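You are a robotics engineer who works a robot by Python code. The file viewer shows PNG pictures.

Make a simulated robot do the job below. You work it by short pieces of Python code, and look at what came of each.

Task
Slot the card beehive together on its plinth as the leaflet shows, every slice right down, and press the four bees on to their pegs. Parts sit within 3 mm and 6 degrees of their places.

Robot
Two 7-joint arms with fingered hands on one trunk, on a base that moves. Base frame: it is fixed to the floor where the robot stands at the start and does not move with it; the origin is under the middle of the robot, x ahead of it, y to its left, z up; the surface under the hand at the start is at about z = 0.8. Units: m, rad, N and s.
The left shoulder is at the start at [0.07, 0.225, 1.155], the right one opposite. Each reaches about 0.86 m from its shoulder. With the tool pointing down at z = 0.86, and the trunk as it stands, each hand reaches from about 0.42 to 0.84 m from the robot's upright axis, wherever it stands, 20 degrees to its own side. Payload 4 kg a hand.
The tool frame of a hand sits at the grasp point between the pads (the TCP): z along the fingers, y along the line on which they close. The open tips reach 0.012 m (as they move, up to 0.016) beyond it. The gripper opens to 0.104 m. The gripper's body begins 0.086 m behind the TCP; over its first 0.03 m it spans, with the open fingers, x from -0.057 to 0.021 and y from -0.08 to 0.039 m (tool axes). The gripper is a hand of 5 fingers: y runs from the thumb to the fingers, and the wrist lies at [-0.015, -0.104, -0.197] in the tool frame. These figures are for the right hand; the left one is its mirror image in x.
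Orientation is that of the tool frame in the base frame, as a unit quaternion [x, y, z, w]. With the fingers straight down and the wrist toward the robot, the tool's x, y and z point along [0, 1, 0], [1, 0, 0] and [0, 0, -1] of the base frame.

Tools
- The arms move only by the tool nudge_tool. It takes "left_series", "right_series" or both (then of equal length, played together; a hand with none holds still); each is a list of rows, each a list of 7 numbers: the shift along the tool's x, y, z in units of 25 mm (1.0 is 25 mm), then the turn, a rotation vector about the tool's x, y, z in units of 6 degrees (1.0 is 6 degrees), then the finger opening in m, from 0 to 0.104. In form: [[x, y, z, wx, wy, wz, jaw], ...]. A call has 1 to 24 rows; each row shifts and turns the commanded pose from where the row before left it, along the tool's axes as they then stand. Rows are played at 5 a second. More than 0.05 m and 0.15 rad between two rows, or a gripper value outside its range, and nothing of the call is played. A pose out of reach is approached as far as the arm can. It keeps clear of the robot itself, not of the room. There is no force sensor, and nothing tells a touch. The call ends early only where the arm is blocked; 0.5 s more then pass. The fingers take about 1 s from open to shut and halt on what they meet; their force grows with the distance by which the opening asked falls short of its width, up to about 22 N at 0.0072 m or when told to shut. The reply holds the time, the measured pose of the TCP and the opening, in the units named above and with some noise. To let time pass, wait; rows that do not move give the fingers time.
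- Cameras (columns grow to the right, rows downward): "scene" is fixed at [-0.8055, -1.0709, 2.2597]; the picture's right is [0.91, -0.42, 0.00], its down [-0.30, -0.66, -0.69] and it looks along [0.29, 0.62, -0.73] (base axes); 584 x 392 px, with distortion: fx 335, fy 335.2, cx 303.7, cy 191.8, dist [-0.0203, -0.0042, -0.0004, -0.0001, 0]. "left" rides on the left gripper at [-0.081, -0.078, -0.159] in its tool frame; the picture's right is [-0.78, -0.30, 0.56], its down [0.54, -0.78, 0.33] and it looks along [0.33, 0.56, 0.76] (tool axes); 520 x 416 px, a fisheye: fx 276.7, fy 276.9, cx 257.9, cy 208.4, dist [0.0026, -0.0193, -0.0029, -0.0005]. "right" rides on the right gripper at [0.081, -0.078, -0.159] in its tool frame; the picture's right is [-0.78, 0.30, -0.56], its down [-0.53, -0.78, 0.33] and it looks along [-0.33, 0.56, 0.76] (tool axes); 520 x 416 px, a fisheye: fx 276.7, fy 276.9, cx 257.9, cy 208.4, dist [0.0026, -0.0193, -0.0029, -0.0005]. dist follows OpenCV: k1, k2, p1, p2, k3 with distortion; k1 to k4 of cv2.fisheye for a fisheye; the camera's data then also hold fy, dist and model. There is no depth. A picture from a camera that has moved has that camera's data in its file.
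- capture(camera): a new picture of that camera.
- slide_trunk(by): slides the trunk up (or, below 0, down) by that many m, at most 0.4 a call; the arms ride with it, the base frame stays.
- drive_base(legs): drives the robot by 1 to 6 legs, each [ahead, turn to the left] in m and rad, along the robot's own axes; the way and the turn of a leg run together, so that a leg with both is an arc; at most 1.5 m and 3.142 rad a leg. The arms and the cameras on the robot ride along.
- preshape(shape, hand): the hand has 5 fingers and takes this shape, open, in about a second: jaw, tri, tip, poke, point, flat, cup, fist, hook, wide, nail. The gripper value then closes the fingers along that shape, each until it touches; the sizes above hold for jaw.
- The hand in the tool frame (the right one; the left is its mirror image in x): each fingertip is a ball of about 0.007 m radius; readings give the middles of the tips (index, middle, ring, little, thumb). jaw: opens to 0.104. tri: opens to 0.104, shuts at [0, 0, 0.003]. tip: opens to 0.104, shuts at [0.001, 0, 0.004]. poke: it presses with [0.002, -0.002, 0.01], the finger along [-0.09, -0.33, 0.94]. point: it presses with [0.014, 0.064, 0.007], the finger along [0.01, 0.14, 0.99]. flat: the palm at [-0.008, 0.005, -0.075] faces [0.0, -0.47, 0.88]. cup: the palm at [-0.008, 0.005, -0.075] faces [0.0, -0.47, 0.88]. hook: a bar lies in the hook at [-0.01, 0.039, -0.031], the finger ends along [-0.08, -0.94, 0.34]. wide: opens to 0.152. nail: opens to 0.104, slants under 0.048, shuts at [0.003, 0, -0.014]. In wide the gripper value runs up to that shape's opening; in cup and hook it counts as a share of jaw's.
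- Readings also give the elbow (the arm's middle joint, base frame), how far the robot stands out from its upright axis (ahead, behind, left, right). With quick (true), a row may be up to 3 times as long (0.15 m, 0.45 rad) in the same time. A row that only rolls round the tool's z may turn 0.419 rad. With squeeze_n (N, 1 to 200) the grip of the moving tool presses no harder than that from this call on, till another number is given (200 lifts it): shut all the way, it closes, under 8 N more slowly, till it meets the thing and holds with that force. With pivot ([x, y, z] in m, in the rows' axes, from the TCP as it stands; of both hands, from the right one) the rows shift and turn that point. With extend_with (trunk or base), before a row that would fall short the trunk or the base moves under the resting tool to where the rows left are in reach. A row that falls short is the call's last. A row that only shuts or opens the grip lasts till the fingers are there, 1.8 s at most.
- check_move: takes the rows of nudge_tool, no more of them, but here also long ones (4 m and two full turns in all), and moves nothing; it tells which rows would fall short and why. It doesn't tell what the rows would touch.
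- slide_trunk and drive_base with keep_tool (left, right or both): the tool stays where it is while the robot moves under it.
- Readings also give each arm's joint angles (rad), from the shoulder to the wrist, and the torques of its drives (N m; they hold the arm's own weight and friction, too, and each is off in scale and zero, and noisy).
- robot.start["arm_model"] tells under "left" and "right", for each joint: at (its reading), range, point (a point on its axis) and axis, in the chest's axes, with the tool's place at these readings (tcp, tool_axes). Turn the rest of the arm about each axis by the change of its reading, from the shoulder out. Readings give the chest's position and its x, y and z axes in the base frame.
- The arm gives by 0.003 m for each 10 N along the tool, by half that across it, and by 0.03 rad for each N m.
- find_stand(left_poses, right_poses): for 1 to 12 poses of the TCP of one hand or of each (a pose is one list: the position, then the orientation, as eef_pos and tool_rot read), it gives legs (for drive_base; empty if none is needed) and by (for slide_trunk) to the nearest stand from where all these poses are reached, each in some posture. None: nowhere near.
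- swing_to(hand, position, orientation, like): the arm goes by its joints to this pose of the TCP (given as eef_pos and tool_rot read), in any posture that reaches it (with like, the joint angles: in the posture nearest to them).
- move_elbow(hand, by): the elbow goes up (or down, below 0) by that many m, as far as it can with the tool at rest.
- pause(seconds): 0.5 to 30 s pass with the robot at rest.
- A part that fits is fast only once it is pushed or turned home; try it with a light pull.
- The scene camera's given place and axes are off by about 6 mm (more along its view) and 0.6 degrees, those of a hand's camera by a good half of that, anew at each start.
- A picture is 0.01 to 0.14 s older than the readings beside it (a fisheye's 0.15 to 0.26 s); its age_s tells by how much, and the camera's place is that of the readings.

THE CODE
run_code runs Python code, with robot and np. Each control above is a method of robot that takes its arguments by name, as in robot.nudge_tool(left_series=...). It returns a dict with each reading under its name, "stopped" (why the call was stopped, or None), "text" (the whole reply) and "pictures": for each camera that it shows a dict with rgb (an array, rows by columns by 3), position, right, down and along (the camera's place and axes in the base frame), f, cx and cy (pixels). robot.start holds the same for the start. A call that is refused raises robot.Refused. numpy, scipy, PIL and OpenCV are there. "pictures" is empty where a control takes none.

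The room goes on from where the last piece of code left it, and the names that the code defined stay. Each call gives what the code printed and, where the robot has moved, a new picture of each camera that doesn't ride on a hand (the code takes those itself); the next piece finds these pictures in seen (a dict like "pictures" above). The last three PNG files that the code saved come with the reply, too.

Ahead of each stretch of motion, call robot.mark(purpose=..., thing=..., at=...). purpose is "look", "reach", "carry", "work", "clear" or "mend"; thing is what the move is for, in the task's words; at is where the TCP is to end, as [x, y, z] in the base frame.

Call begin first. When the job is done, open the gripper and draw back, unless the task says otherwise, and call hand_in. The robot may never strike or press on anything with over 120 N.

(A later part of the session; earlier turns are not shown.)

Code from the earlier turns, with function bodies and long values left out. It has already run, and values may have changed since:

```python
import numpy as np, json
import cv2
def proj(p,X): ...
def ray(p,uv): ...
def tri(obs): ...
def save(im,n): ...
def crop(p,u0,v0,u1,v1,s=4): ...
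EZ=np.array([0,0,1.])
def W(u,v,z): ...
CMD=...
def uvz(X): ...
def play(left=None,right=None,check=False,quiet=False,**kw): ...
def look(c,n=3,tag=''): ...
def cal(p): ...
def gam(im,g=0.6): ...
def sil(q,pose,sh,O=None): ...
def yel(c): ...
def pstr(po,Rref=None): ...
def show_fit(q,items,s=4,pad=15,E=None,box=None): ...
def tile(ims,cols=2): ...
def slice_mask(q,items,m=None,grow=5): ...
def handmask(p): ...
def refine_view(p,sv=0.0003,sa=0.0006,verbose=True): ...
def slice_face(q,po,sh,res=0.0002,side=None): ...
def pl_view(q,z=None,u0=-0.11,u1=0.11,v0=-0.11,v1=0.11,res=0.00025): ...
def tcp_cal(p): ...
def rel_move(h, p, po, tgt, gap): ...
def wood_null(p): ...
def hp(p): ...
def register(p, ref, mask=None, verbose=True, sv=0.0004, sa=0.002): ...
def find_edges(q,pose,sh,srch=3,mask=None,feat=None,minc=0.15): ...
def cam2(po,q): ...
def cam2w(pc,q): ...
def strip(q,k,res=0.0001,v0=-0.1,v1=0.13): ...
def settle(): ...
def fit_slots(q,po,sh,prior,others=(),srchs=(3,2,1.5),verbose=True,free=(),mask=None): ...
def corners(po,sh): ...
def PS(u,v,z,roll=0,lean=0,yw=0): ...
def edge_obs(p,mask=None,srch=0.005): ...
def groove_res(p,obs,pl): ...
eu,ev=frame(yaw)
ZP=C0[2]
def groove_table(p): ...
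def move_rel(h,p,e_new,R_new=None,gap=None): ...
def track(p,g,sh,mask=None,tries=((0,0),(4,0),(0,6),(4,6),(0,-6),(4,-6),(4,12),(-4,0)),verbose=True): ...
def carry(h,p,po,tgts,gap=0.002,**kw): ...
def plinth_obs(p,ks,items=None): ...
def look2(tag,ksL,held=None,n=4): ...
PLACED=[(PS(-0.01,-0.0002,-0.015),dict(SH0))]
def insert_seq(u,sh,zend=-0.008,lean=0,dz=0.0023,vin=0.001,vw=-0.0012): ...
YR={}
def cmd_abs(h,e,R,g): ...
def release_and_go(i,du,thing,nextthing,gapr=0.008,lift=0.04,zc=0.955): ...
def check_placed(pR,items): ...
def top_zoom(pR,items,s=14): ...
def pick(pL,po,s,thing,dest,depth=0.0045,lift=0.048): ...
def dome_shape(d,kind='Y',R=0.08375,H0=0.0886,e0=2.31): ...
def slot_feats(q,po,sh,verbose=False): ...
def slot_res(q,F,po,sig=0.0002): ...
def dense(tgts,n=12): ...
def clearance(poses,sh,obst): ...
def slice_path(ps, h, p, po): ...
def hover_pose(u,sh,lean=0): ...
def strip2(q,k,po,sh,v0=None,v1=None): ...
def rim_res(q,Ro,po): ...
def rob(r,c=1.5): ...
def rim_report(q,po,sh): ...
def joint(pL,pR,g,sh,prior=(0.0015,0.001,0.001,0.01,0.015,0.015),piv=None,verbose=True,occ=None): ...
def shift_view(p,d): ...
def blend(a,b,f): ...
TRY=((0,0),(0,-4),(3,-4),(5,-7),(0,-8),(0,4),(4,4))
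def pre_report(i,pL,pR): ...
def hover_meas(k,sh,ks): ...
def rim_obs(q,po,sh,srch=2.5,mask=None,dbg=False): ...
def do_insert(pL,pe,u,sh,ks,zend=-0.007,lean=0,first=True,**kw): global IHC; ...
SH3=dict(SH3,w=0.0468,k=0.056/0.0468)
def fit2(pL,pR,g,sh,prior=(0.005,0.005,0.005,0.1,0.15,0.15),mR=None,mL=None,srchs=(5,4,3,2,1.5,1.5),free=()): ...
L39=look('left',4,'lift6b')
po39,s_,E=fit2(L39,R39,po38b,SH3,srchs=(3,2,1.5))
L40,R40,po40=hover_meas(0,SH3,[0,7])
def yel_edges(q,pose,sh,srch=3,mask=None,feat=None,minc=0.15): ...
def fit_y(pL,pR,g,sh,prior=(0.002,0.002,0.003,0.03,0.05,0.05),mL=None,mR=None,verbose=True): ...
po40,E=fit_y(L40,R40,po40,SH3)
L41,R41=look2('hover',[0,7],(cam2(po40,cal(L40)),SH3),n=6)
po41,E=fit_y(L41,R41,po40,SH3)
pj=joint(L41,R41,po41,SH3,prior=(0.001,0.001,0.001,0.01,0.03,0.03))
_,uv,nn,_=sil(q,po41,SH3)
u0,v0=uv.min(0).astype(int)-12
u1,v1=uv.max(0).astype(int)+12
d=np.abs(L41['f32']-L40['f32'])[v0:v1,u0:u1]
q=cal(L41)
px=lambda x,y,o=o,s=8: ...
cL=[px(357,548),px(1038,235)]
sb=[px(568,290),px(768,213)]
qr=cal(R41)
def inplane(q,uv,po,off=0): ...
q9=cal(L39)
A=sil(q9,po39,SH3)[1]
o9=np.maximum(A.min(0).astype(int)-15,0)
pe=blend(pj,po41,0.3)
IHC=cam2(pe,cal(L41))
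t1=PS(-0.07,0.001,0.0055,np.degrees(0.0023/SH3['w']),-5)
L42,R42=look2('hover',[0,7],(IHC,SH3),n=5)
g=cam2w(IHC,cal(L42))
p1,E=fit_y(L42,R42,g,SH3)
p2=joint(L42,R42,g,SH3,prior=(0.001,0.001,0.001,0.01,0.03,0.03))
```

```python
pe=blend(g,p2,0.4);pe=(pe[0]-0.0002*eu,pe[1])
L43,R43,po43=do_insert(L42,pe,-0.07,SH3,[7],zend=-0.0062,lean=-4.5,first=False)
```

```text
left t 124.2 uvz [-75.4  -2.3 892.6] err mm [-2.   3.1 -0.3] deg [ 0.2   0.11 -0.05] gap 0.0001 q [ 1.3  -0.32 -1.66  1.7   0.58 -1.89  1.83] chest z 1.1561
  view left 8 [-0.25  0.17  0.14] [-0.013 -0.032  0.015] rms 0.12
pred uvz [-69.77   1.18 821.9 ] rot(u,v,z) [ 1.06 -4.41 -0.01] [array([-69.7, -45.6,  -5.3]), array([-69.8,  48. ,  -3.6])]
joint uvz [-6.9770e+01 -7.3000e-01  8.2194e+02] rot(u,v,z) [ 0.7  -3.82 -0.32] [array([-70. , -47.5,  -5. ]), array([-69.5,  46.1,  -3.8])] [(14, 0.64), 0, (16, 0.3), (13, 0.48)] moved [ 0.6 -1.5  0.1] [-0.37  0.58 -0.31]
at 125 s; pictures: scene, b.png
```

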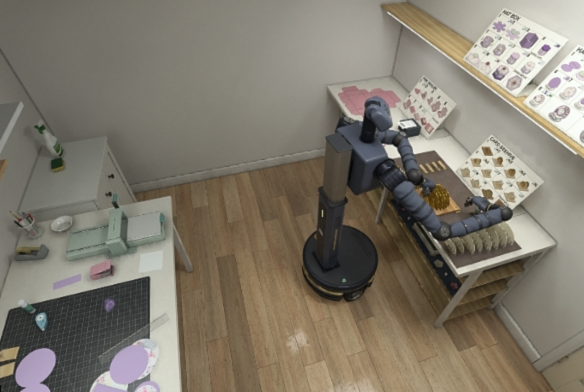

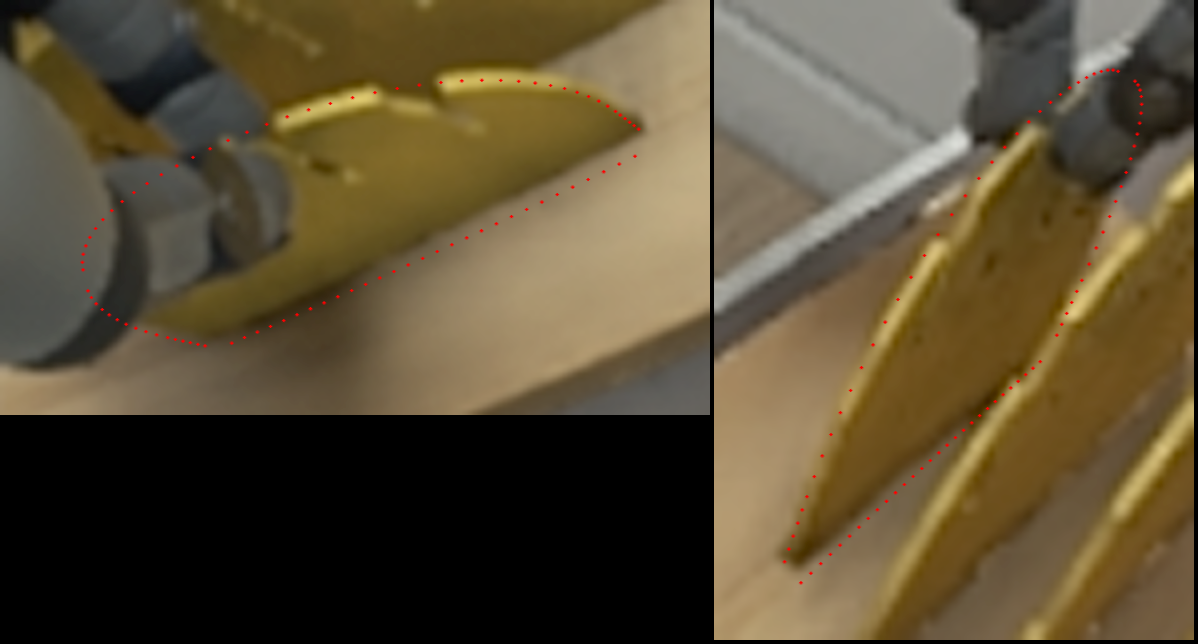

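```python
print(pstr(YR[7][0]),YR[7][1])
top=uvz(YR[7][0][0]+YR[7][0][1][:,2]*(YR[7][1]['T']+YR[7][1]['k']*YR[7][1]['w']));print(top)
YR[7]=((YR[7][0][0]+(0.260-top[1])*ev,YR[7][0][1]),YR[7][1])
L44,R44=release_and_go(7,-0.001,'seventh yellow slice','eighth yellow slice',gapr=0.007,zc=0.93)
PLACED.append((PS(-0.07,0,-0.015),SH3))
po44,s44=pre_report(7,L44,R44)
```

```text
uvz [-95.1 259.5 807. ] rot(u,v,z) [0. 0. 0.] {'kind': 'Y', 'w': 0.0468, 'T': 0.015, 'k': 1.1965811965811965, 'e': 2.1709583669323633, 't': 0.0025, 'rack': True}
[-0.09510359  0.2595      0.878     ]
left t 128.3 uvz [-93.7 261.9 898.8] err mm [-1.8  3.3  0.8] deg [0.06 0.18 0.23] gap 0.0149 q [ 1.49  0.58 -1.74  2.43  0.73 -1.6   1.75] chest z 1.1533
  placed -10 40 0.08
  placed 10 39 0.2
  placed 30 35 0.04
  placed -30 36 0.26
  placed 50 29 0.06
  placed -50 33 -0.02
  placed -70 19 -0.1
  uvz [-94.17 259.56 807.23] rot(u,v,z) [-0.02 -0.78 -0.12] {} sd [0.85 0.43 0.5 ] [0.11 0.67 0.25] [(19, 0.14)]
   slots [1.28]
[-0.09514077  0.25959145  0.87822058] [-0.09316893  0.26112355  0.89896682]
at 129 s; pictures: scene, b.png, a.png
```

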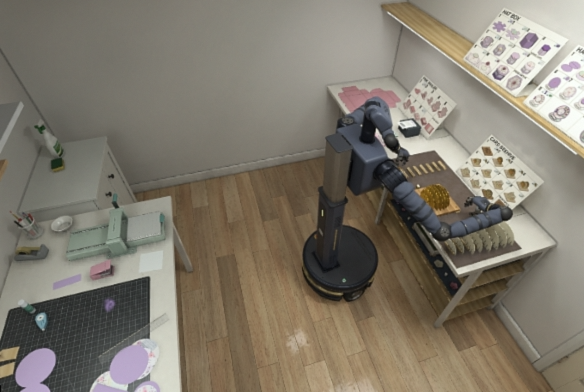

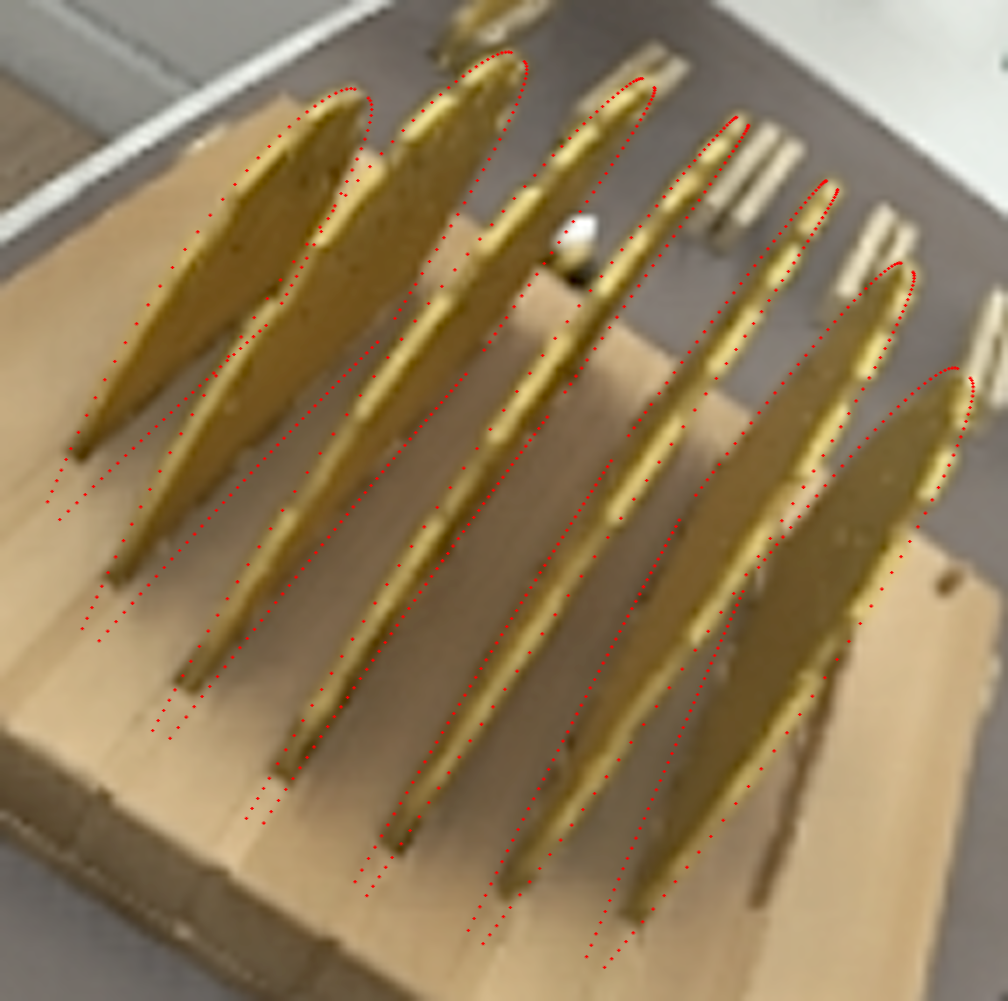

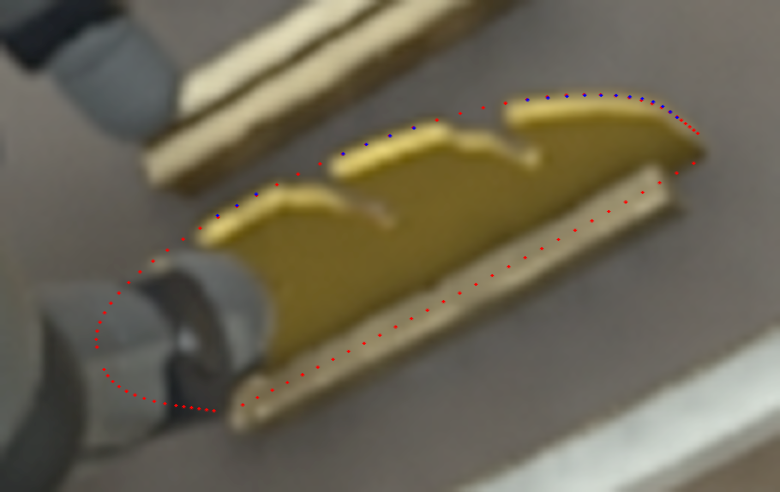

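```python
po44=(po44[0]+0.0004*ev,po44[1])
L45,g=pick(L44,po44,s44,'eighth yellow slice',W(0.076,0,0.892),depth=0.0052,lift=0.05)
po45,s,E=track(L45,g,SH3,tries=TRY)
R45=look('right',3,'lift')
print(corners(po45,SH3),uvz(tcp_cal(L45)[0]))
save(show_fit(cal(L45),[(po45,SH3)],7,E=E[0]),'a.png')
```

```text
[-0.0009, 0.006, 0.0035] [-0.0002, -0.0067, 0.0037] 0.0
left t 131.9 uvz [-93.1 259.5 923.2] err mm [-1.8  1.6  1.1] deg [-0.06  0.02  0.22] gap 0.0 q [ 1.55  0.58 -1.7   2.44  0.81 -1.6   1.74] chest z 1.1555
  uvz [-98.87 260.39 858.53] rot(u,v,z) [-1.61  4.02 -4.49] {} sd [0.81 0.62 1.42] [0.32 0.26 0.46] [(27, 0.12)]
   slots [0.12]
[array([-102.5,  213.8,   33.6]), array([-95.3, 307. ,  30.8])] [-0.093642    0.259894    0.92418058]
at 132 s; pictures: scene, a.png
```

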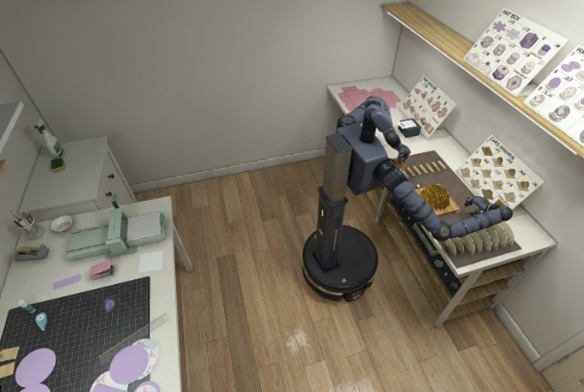

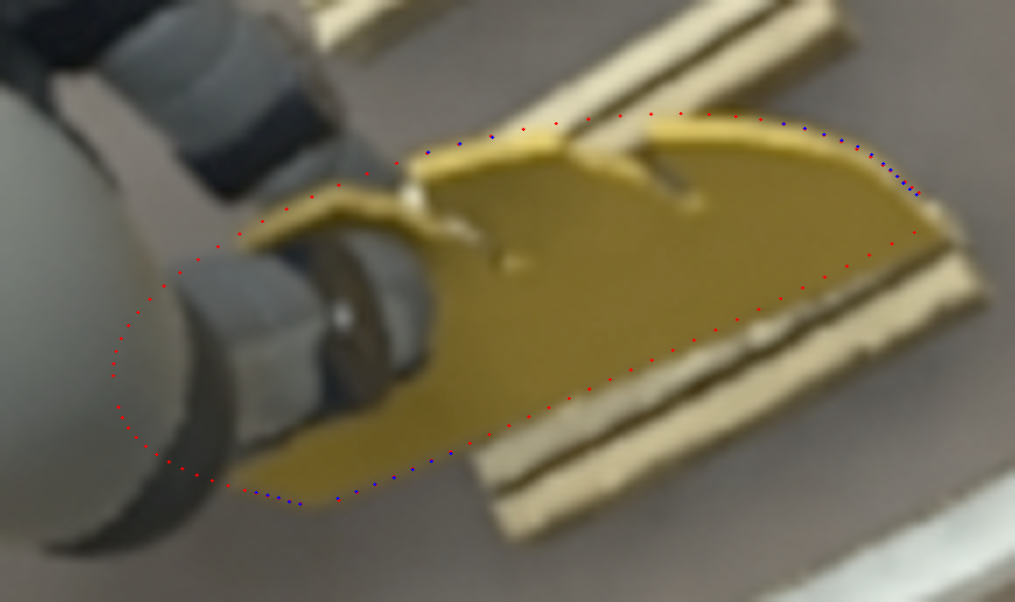

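```python
IHC=cam2(po45,cal(L45))
ro=np.degrees(0.0023/SH3['w'])
tg=[PS(-0.03,0.205,0.034,0,5,-2),PS(0.06,0.17,0.032,2,6,0),PS(0.071,0.125,0.028,ro,6.5,0)]
ps=carry('left',L45,po45,tg,rnd=0.03)
sp=slice_path(ps,'left',L45,po45)
print(len(ps),clearance(sp,SH3,PLACED))
r=play(ps,check=True)
if 'every row' in r['text']:
    robot.mark(purpose='carry',thing='eighth yellow slice',at=W(0.079,0,0.889).tolist())
    play(ps);settle()
    L46,R46=look2('way',[7],(IHC,SH3))
    g=cam2w(IHC,cal(L46));print('pred',pstr(g))
    po46,s,E=track(L46,g,SH3,tries=((0,0),(-3,0),(3,0),(0,3),(0,-3),(-3,3)))
    pj=joint(L46,R46,po46,SH3,prior=(0.001,0.001,0.001,0.01,0.03,0.03))
    save(tile([show_fit(cal(L46),[(pj,SH3)],7),show_fit(cal(R46),[(pj,SH3)],9,pad=8)]),'b.png')
```

```text
9 (np.float64(0.022424695635197722), (35, 4))
every row is in reach
left fingertips at the last pose, as now bent (base frame): [[0.546, -0.104, 0.912], [0.54, -0.099, 0.972], [0.538, -0.083, 0.982], [0.538, -0.073, 0.989], [0.534, -0.103, 0.915]]
left t 134.6 uvz [ 79.1 120.7 917.6] err mm [-2.2  3.   0.3] deg [ 0.25  0.3  -0.01] gap 0.0 q [ 1.55  0.01 -1.66  1.5   0.94 -1.49  1.45] chest z 1.1558
  view left 16 [-0.31  0.11  0.06] [ 0.003 -0.019  0.055] rms 0.24
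pred uvz [ 70.44 126.3  851.31] rot(u,v,z) [ 3.12  6.59 -0.29]
  uvz [ 69.83 127.04 849.26] rot(u,v,z) [ 5.48  7.85 -0.16] {} sd [0.32 0.27 0.79] [0.28 0.15 0.14] [(54, 0.11)]
   slots [0.18]
joint uvz [ 69.21 126.04 851.56] rot(u,v,z) [ 5.18  7.42 -0.49] [array([68.5, 79.4, 21. ]), array([ 69.9, 172.6,  29.4])] [(54, 0.54), (1, 0.45), (12, 0.64), (14, 0.38)] moved [-1.4 -0.5  2.3] [-0.28 -0.44 -0.33]
at 135 s; pictures: scene, b.png
```

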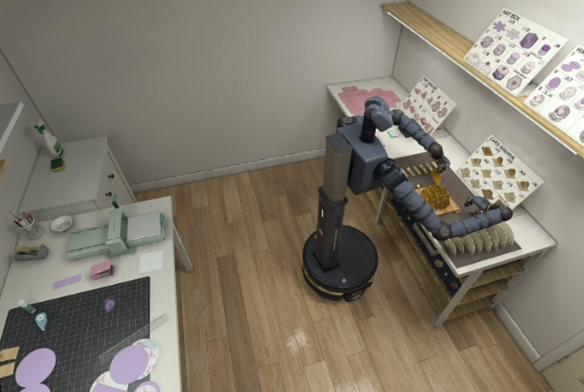

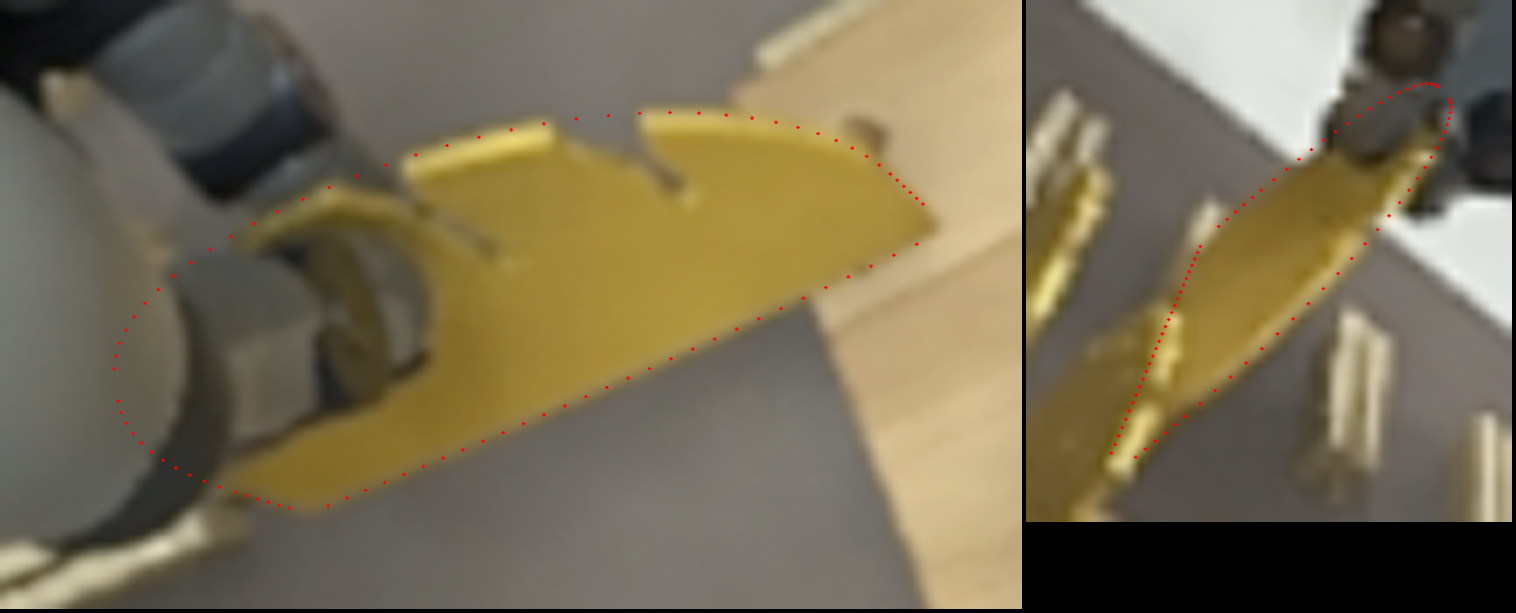

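```python
pe=blend(po46,pj,0.65);IHC=cam2(pe,cal(L46))
tg=[PS(0.071,0.03,0.024,ro,6.5),PS(0.07,0.001,0.008,ro,6.5)]
ps=carry('left',L46,pe,tg,rnd=0.015,step=0.028)
play(ps);settle()
L47,R47,po47=hover_meas(7,SH3,[7])
```

```text
left t 136.8 uvz [ 79.4  -3.5 900.8] err mm [-1.5  1.3 -0.5] deg [ 0.37  0.14 -0.01] gap 0.0 q [ 1.44 -0.35 -1.6   1.12  0.83 -1.47  1.43] chest z 1.1573
  view left 11 [ 0.54 -0.09 -0.27] [0.021 0.083 0.006] rms 0.21
pred uvz [7.0480e+01 4.3000e-01 8.3491e+02] rot(u,v,z) [ 2.7   6.44 -0.21] [array([ 70.2, -46.3,   6.4]), array([70.8, 47.2, 10.8])]
joint uvz [ 7.1700e+01 -2.7000e-01  8.3499e+02] rot(u,v,z) [ 2.27  5.51 -1.1 ] [array([ 70.7, -47. ,   6.8]), array([72.7, 46.5, 10.5])] [(16, 0.58), (1, 1.38), (15, 0.33), (12, 0.53)] moved [ 0.2 -0.3  0.2] [-0.37 -0.95 -0.89]
at 137 s; pictures: scene, b.png, c.png
```

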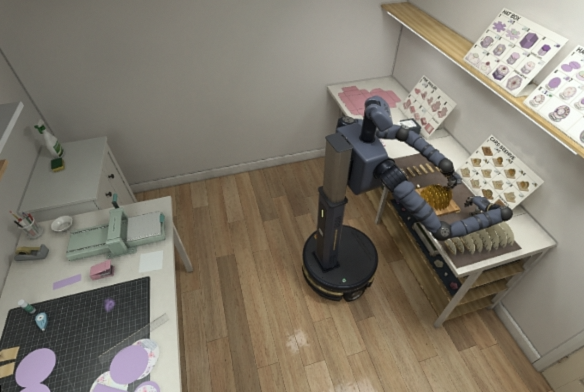

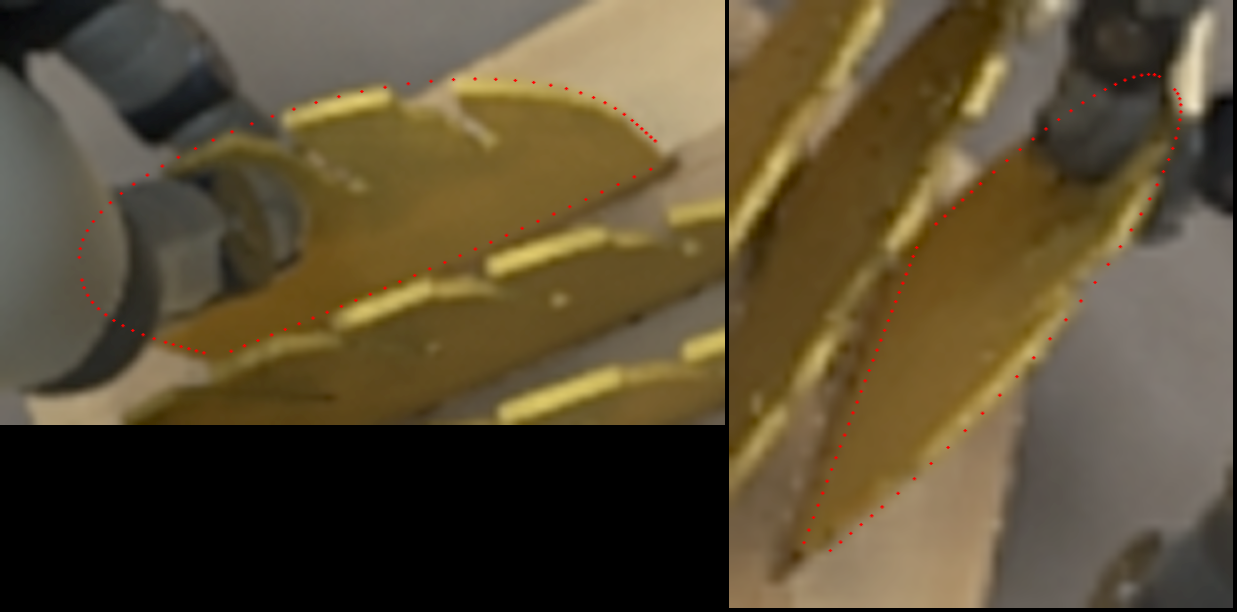

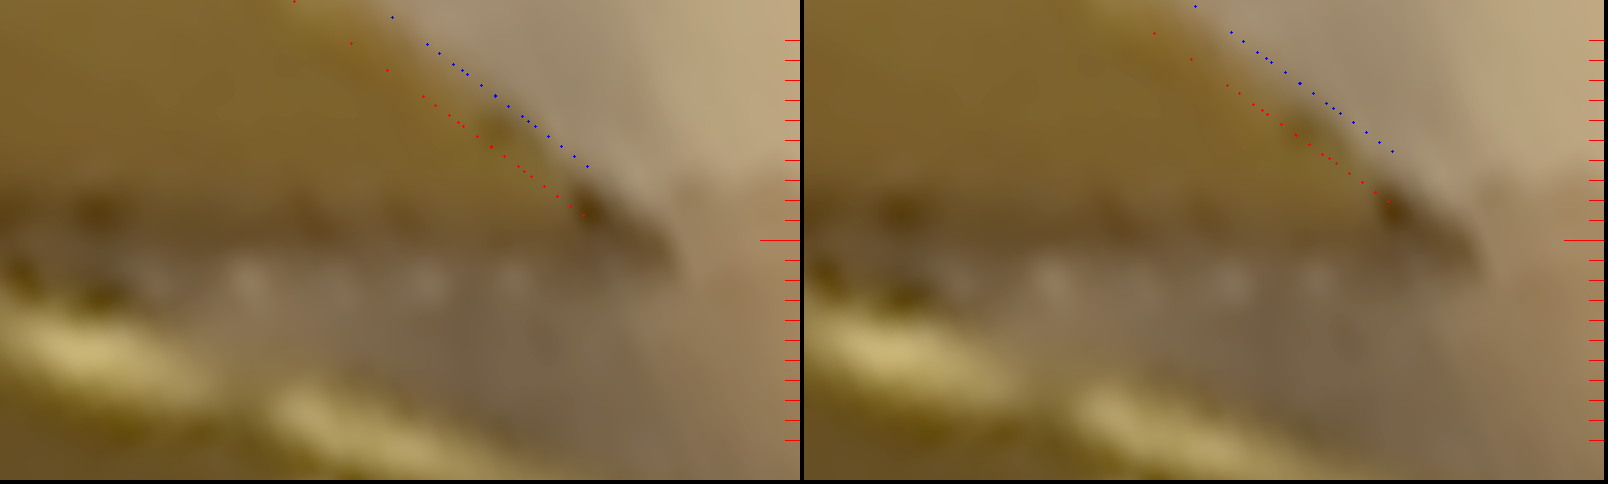

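```python
g=cam2w(IHC,cal(L47));p1,E=fit_y(L47,R47,g,SH3,prior=(0.001,0.001,0.001,0.01,0.03,0.03))
pe=blend(g,po47,0.3);print(pstr(pe))
L48,R48,po48=do_insert(L47,pe,0.07,SH3,[],zend=-0.0055,lean=6,first=True)
```

```text
uvz [6.9750e+01 6.0000e-01 8.3186e+02] rot(u,v,z) [ 2.41  8.09 -0.79] {} sd [0.12 0.16 0.28] [0.36 0.15 0.11] [(18, 0.09), (32, 0.15)]
[array([ 69. , -46.2,   3.6]), array([70.5, 47.4,  7.4])]
uvz [7.0850e+01 2.2000e-01 8.3494e+02] rot(u,v,z) [ 2.57  6.16 -0.48]
left t 139.3 uvz [ 79.1  -1.  888.3] err mm [-0.7  1.9  1.1] deg [ 0.17 -0.15  0.03] gap 0.0 q [ 1.42 -0.32 -1.63  1.15  0.82 -1.44  1.48] chest z 1.1573
  view left 11 [ 0.07 -0.2  -0.06] [0.064 0.027 0.037] rms 0.31
pred uvz [ 7.0480e+01 -4.3000e-01  8.2116e+02] rot(u,v,z) [ 0.62  5.92 -0.02] [array([ 70.4, -47.2,  -5.7]), array([70.5, 46.4, -4.7])]
joint uvz [ 69.94  -0.88 824.26] rot(u,v,z) [-1.11  7.02 -0.25] [array([ 69.8, -47.7,  -1.2]), array([70.1, 45.9, -3. ])] [(14, 0.65), (1, 2.75), (15, 0.18), (10, 0.55)] moved [0.3 1.5 3. ] [-1.72  1.1  -0.33]
at 140 s; pictures: scene, b.png
```

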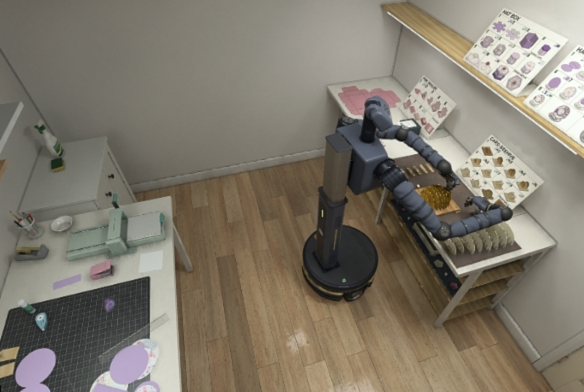

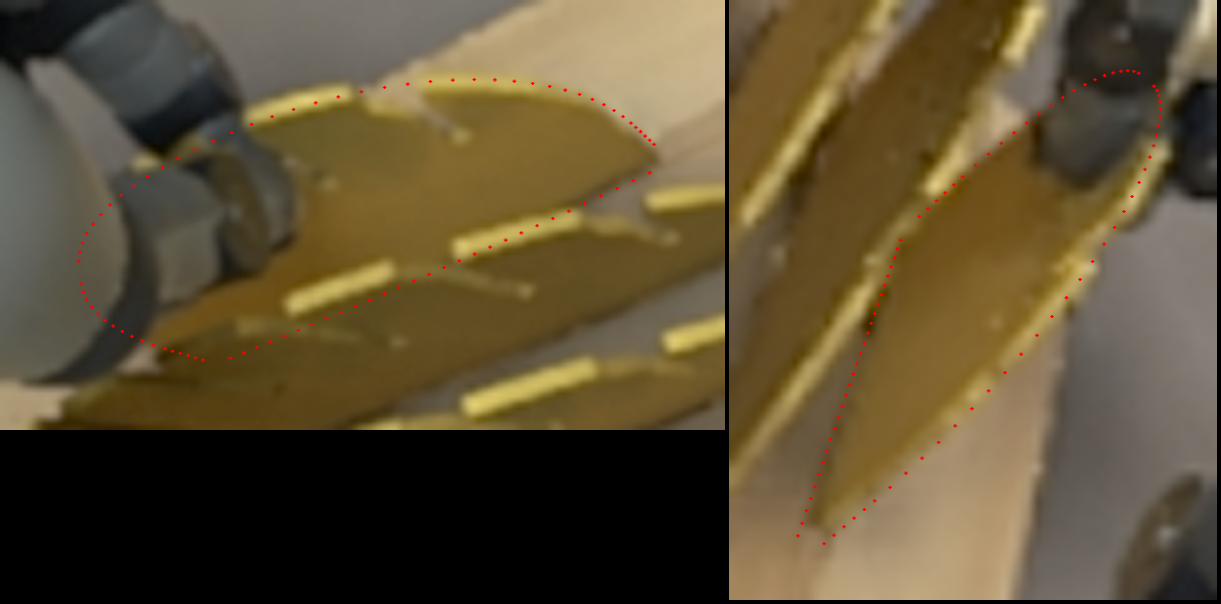

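```python
qL,qR=cal(L48),cal(R48)
mL=slice_mask(qL,PLACED,None,1)
res=[]
for rr in (-2,-4,-6):
    g0=PS(0.07,-0.001,-0.0468*np.sin(np.radians(-rr))+0.0,rr,7)
    pj=joint(L48,R48,g0,SH3,prior=(0.001,0.002,0.002,0.04,0.03,0.02),piv=np.zeros(3))
    p1,E=fit_y(L48,R48,g0,SH3,prior=(0.001,0.002,0.002,0.04,0.03,0.02),mL=mL);res.append((pj,p1))
po48=res[1][0]
save(tile([show_fit(qL,[(po48,SH3)],7),show_fit(qR,[(po48,SH3)],9,pad=8)]),'b.png');save(strip2(qR,7,po48,SH3),'c.png')
```

```text
joint uvz [ 69.84  -2.21 824.53] rot(u,v,z) [-4.27  7.16 -0.04] [array([ 70. , -48.9,   1.7]), array([69.7, 44.5, -5.3])] [(15, 0.62), (1, 0.21), (17, 0.18), (9, 0.57)] moved [-0.1 -1.2 -0.2] [-2.26  0.17 -0.3 ]
  uvz [ 6.9770e+01 -1.8000e-01  8.2283e+02] rot(u,v,z) [-2.14  7.93 -0.46] {} sd [0.14 0.2  0.31] [0.47 0.16 0.12] [(12, 0.12), (34, 0.19)]
[array([ 69.5, -46.9,  -1.7]), array([70. , 46.6, -5.3])]
joint uvz [ 69.9   -2.67 824.09] rot(u,v,z) [-4.95  7.28 -0.27] [array([ 69.9, -49.3,   1.8]), array([69.9, 44. , -6.3])] [(15, 0.63), (1, 0.12), (17, 0.16), (9, 0.53)] moved [-0.2 -1.7  0.9] [-0.93  0.3  -0.56]
  uvz [ 6.9770e+01 -1.8000e-01  8.2283e+02] rot(u,v,z) [-2.11  7.9  -0.46] {} sd [0.14 0.2  0.3 ] [0.47 0.16 0.12] [(12, 0.12), (34, 0.19)]
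[array([ 69.5, -46.9,  -1.8]), array([70. , 46.6, -5.2])]
joint uvz [ 70.01  -3.05 823.7 ] rot(u,v,z) [-5.51  7.34 -0.51] [array([ 69.9, -49.6,   1.9]), array([70.1, 43.5, -7.1])] [(14, 0.61), (1, 0.04), (17, 0.16), (10, 0.41)] moved [-0.3 -2.3  2. ] [ 0.54  0.39 -0.82]
  uvz [ 6.9780e+01 -1.6000e-01  8.2289e+02] rot(u,v,z) [-2.07  7.9  -0.48] {} sd [0.14 0.2  0.3 ] [0.46 0.16 0.12] [(12, 0.11), (36, 0.2)]
[array([ 69.5, -46.9,  -1.7]), array([70.1, 46.6, -5.2])]
at 140 s; pictures: b.png, c.png
```

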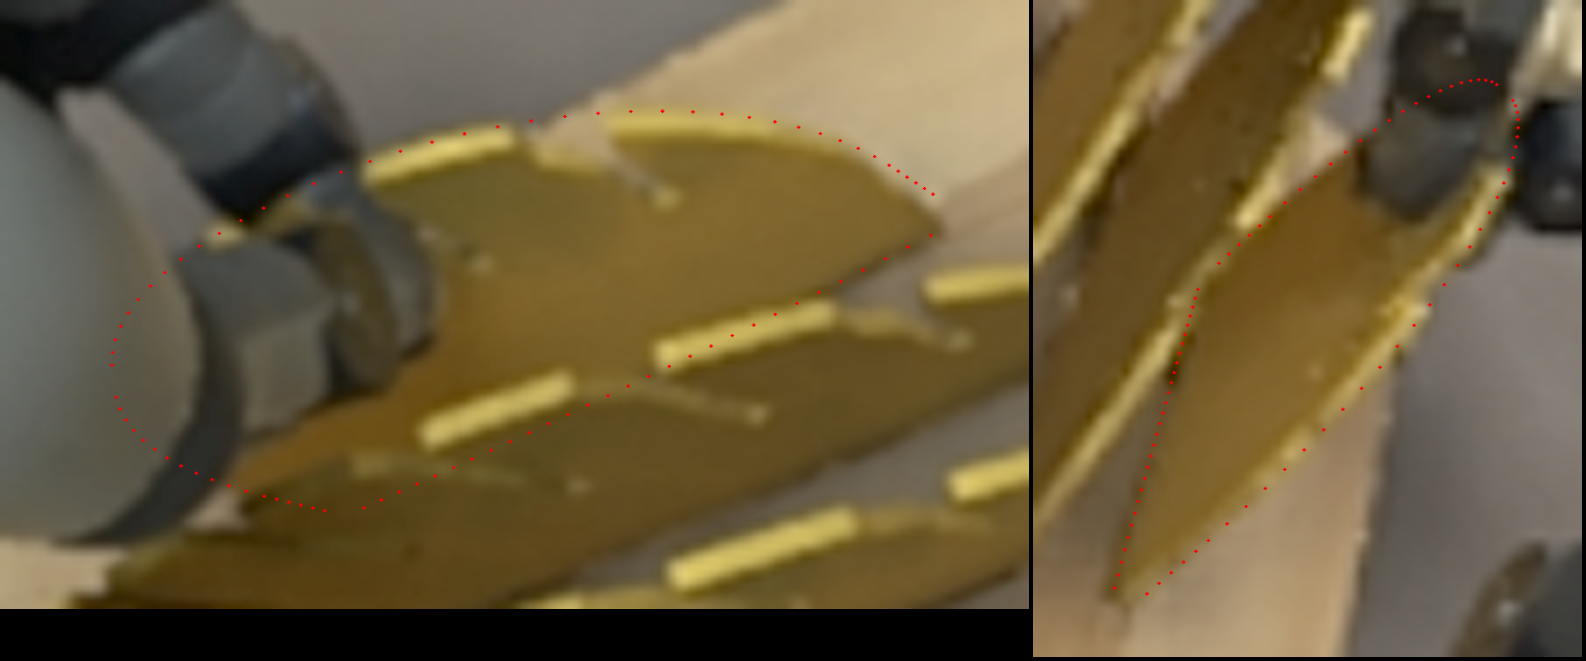

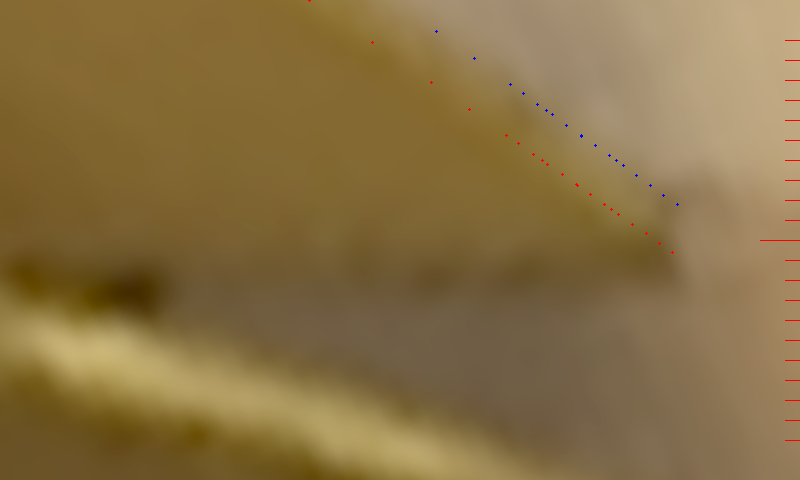

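```python
robot.mark(purpose='mend',thing='eighth yellow slice',at=W(0.079,0.001,0.891).tolist())
c=CMD['left'];IHC=cam2(po48,cal(L48))
play([(c[0]+0.002*EZ+0.0005*ev,c[1],0.002),(c[0]+0.0032*EZ+0.0018*ev,c[1],0.002)]);settle()
L49,R49=look2('in',[],(IHC,SH3),n=5)
qL,qR=cal(L49),cal(R49);mL=slice_mask(qL,PLACED,None,1)
g=cam2w(IHC,qL);print('pred',pstr(g),corners(g,SH3))
pj=joint(L49,R49,g,SH3,prior=(0.001,0.002,0.002,0.04,0.03,0.02))
p1,E=fit_y(L49,R49,g,SH3,prior=(0.001,0.002,0.002,0.04,0.03,0.02),mL=mL)
save(tile([show_fit(qL,[(pj,SH3)],7),show_fit(qR,[(pj,SH3)],9,pad=8)]),'b.png');save(tile([strip2(qR,7,pj,SH3),strip2(qR,7,p1,SH3)]),'c.png')
```

```text
left t 140.5 uvz [ 77.7   1.7 890.5] err mm [-1.9  2.9  0.1] deg [ 0.25 -0.07  0.02] gap 0.0 q [ 1.43 -0.31 -1.62  1.16  0.82 -1.44  1.48] chest z 1.1573
  view left 11 [ 0.12 -0.4  -0.1 ] [0.073 0.03  0.009] rms 0.29
pred uvz [ 6.972e+01 -6.300e-01  8.277e+02] rot(u,v,z) [-4.83  7.33 -0.26] [array([ 69.8, -47.3,   5.3]), array([69.7, 46. , -2.6])]
joint uvz [ 70.18  -1.63 827.27] rot(u,v,z) [-6.45  7.09 -1.06] [array([ 69.6, -48.1,   6.2]), array([70.7, 44.9, -4.4])] [(14, 0.62), (1, 0.0), (15, 0.36), (9, 0.59)] moved [ 0.3  0.8 -0.5] [-1.56 -0.2  -0.92]
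  uvz [ 69.68   0.86 825.91] rot(u,v,z) [-3.3   8.07 -1.24] {} sd [0.14 0.22 0.3 ] [0.55 0.17 0.12] [(11, 0.14), (32, 0.13)]
[array([ 68.9, -45.8,   2.3]), array([70.5, 47.6, -3.2])]
at 141 s; pictures: scene, b.png, c.png
```

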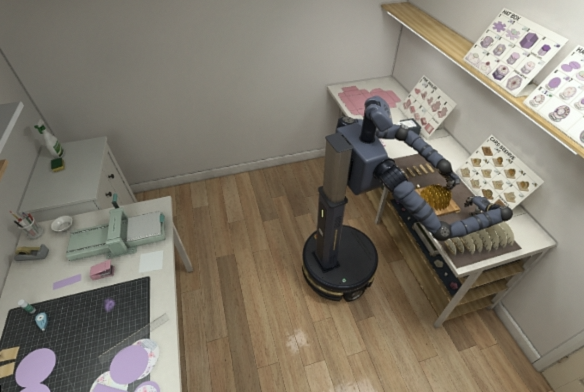

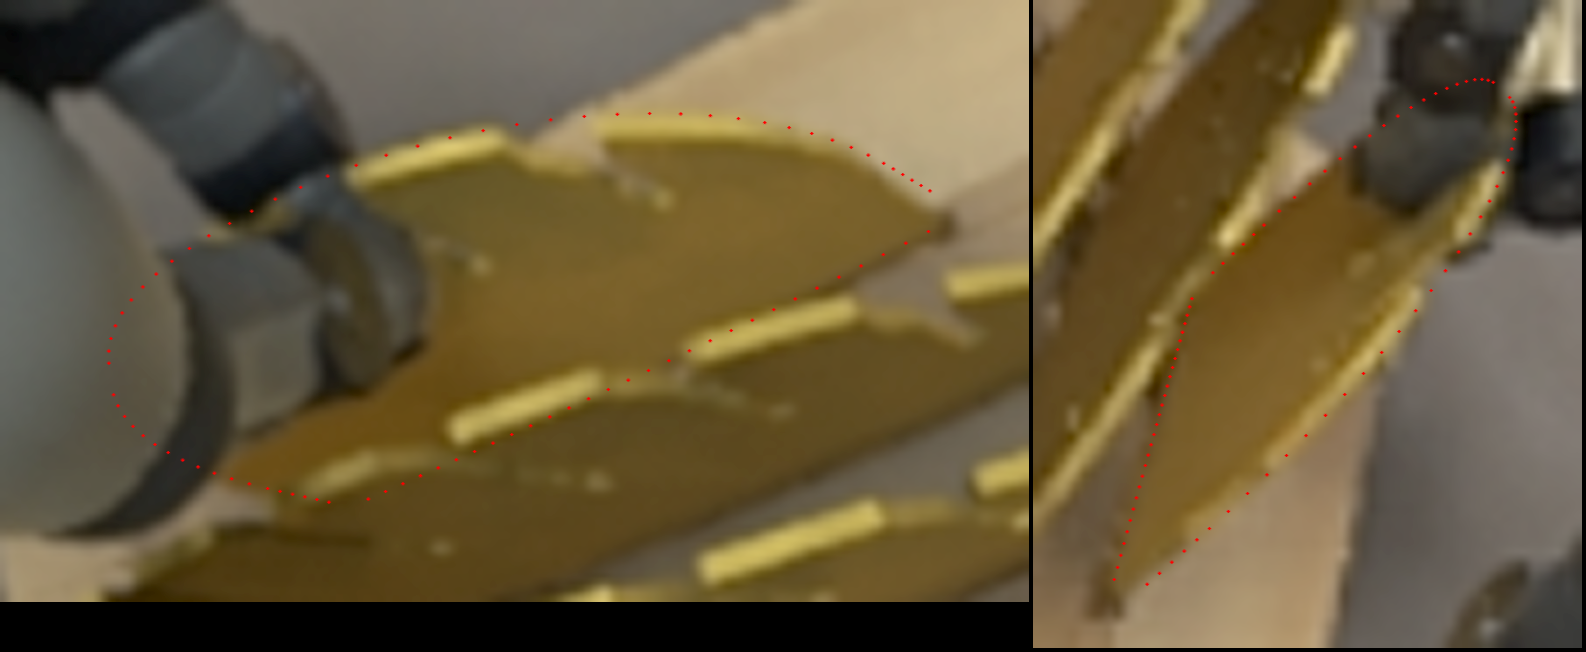

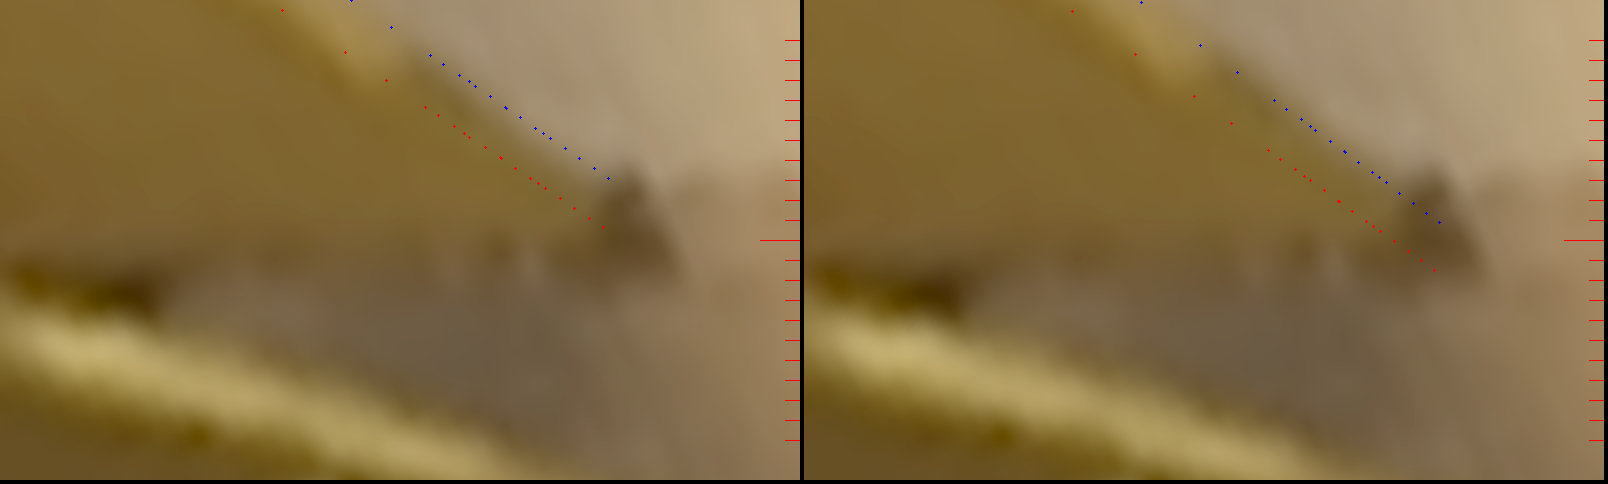

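```python
A=sil(qL,pj,SH3)[1];oL=np.maximum(A.min(0).astype(int)-15,0)
cuv=px(935,222,oL,7)
s=14;u0,v0=(cuv-[22,16]).astype(int)
a=gam(crop(qL,u0,v0,u0+40,v0+32,s),0.7)
y=yel(qL['f32'][v0:v0+32,u0:u0+40]);b=cv2.resize(np.clip((y-0.15)*600,0,255).astype(np.uint8),None,fx=s,fy=s,interpolation=cv2.INTER_CUBIC)[...,None].repeat(3,2)
cR=proj(qR,W(0.0706,-0.0396,ZP));u1,v1=(cR-[14,22]).astype(int)
c_=gam(crop(qR,u1,v1,u1+32,v1+32,s),0.7)
y=yel(qR['f32'][v1:v1+32,u1:u1+32]);d=cv2.resize(np.clip((y-0.15)*600,0,255).astype(np.uint8),None,fx=s,fy=s,interpolation=cv2.INTER_CUBIC)[...,None].repeat(3,2)
def mk(im,q,X,o,col):
    for x in np.atleast_2d(proj(q,X)): cv2.circle(im,tuple(np.round((x-o+0.5)*s-0.5).astype(int).tolist()),2,col,-1)
G=np.array([W(0.07+du,-0.0476,ZP) for du in(-0.0025,-0.0015,0,0.0015,0.0025)])
for im in(a,b): mk(im,qL,G,np.array([u0,v0]),(0,255,0))
for im in(c_,d): mk(im,qR,G,np.array([u1,v1]),(0,255,0))
for po,col in((pj,(255,0,0)),(p1,(0,0,255))):
    X=np.array([po[0]+po[1]@[n,-SH3['w']+ss,h] for n,ss,h in((-0.00125,0,0),(0.00125,0,0),(-0.00125,0.005,0),(-0.00125,0.01,0),(0.00125,0,0.005),(0.00125,0,0.01))])
    for im in(a,b): mk(im,qL,X,np.array([u0,v0]),col)
    for im in(c_,d): mk(im,qR,X,np.array([u1,v1]),col)
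save(np.vstack([np.hstack([a,c_]),np.hstack([b,d])]),'a.png');print(uvz(qL['position']),uvz(qR['position']))
```

```text
[ 0.00656634 -0.08728458  1.04849631] [-1.11339036e-04 -3.01398092e-01  1.03048300e+00]
at 141 s; pictures: a.png
```

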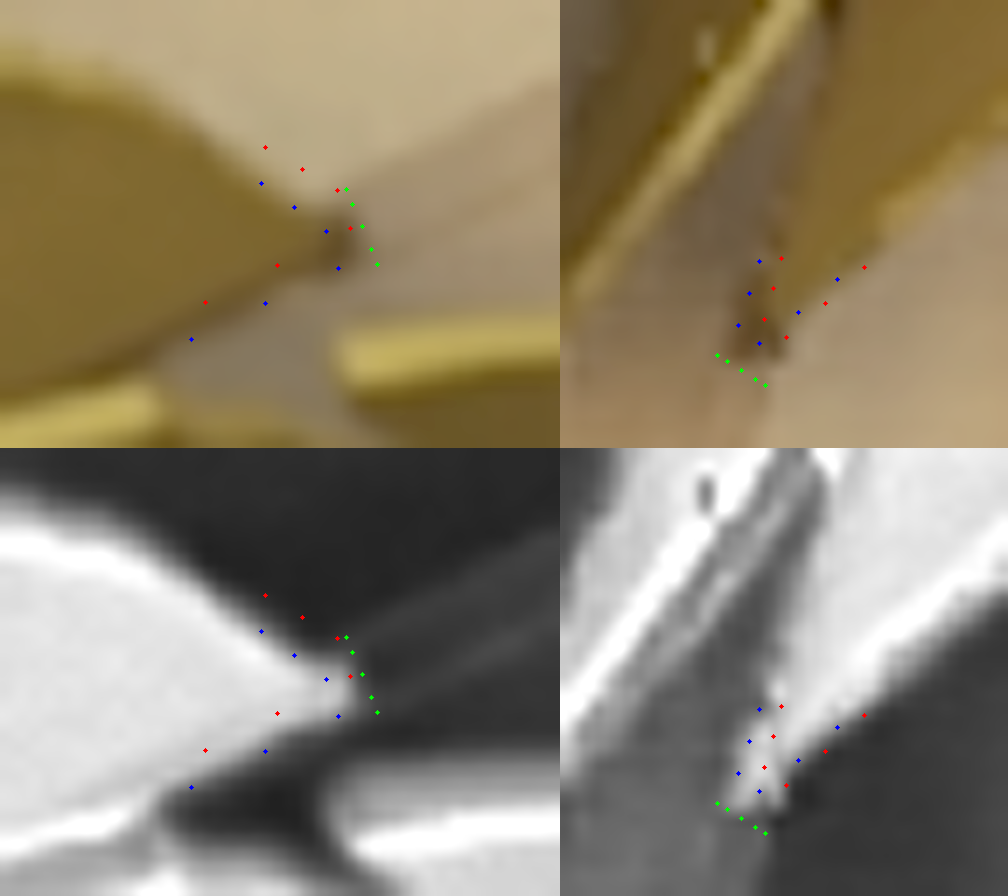

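```python
X,e_=tri([(qL,(np.array([322,250])+0.5)/14-0.5+[u0,v0]),(qR,(np.array([765-560,315])+0.5)/14-0.5+[u1,v1])]);print(uvz(X)*1e3-[0,0,ZP*1e3],e_)
pe=PS(0.07,0.0008,0.0003,-4.7,7.4,-0.8);print(corners(pe,SH3))
IHC=cam2(pe,qL)
seq=[PS(0.07,0.0009,-0.0012,-3,7.2,-0.4),PS(0.07,0.001,-0.0026,-1.3,6.8,0),PS(0.07,0.001,-0.004,0.3,6.4,0),PS(0.07,0.0006,-0.005,0.8,6.0,0)]
play([rel_move('left',L49,pe,t,0.002) for t in seq]);settle()
L50,R50=look2('in',[],(IHC,SH3),n=5)
qL,qR=cal(L50),cal(R50);mL=slice_mask(qL,PLACED,None,1)
g=cam2w(IHC,qL);print('pred',pstr(g),corners(g,SH3))
pj=joint(L50,R50,g,SH3,prior=(0.001,0.002,0.002,0.04,0.03,0.02))
p1,E=fit_y(L50,R50,g,SH3,prior=(0.001,0.002,0.002,0.04,0.03,0.02),mL=mL)
save(tile([show_fit(qL,[(g,SH3)],7),show_fit(qR,[(g,SH3)],9,pad=8)]),'b.png');save(tile([strip2(qR,7,pj,SH3),strip2(qR,7,p1,SH3)]),'c.png')
```

```text
[ 68.59020501 -45.77751722   4.95935616] [array([-0.1 , -0.26]), array([-0.18, -0.07])]
[array([ 69.8, -45.8,   4.1]), array([70.2, 47.4, -3.5])]
left t 142.2 uvz [ 77.4  -2.6 886.8] err mm [-0.4  4.7  1.7] deg [-1.57  1.18  0.17] gap 0.0 q [ 1.42 -0.37 -1.63  1.1   0.8  -1.48  1.45] chest z 1.1558
  view left 11 [-0.01  0.21  0.03] [0.015 0.016 0.056] rms 0.32
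pred uvz [6.9220e+01 3.7000e-01 8.2263e+02] rot(u,v,z) [-1.22  7.05 -0.01] [array([ 69.3, -46.4,  -2.7]), array([69.2, 47.2, -4.7])]
joint uvz [ 71.39  -2.2  823.47] rot(u,v,z) [-3.    4.95 -1.52] [array([ 70.3, -48.9,  -0.4]), array([72.5, 44.5, -5.4])] [(13, 0.36), (1, 0.13), (10, 0.22), (10, 0.45)] moved [-0.2 -0.7  1. ] [-1.69 -2.09 -1.64]
  uvz [7.0190e+01 6.9000e-01 8.2378e+02] rot(u,v,z) [ 0.72  5.81 -0.66] {} sd [0.15 0.23 0.37] [0.53 0.17 0.14] [(12, 0.18), (30, 0.13)]
[array([ 69.6, -46.1,  -3.1]), array([70.8, 47.5, -2. ])]
at 143 s; pictures: scene, b.png, c.png
```

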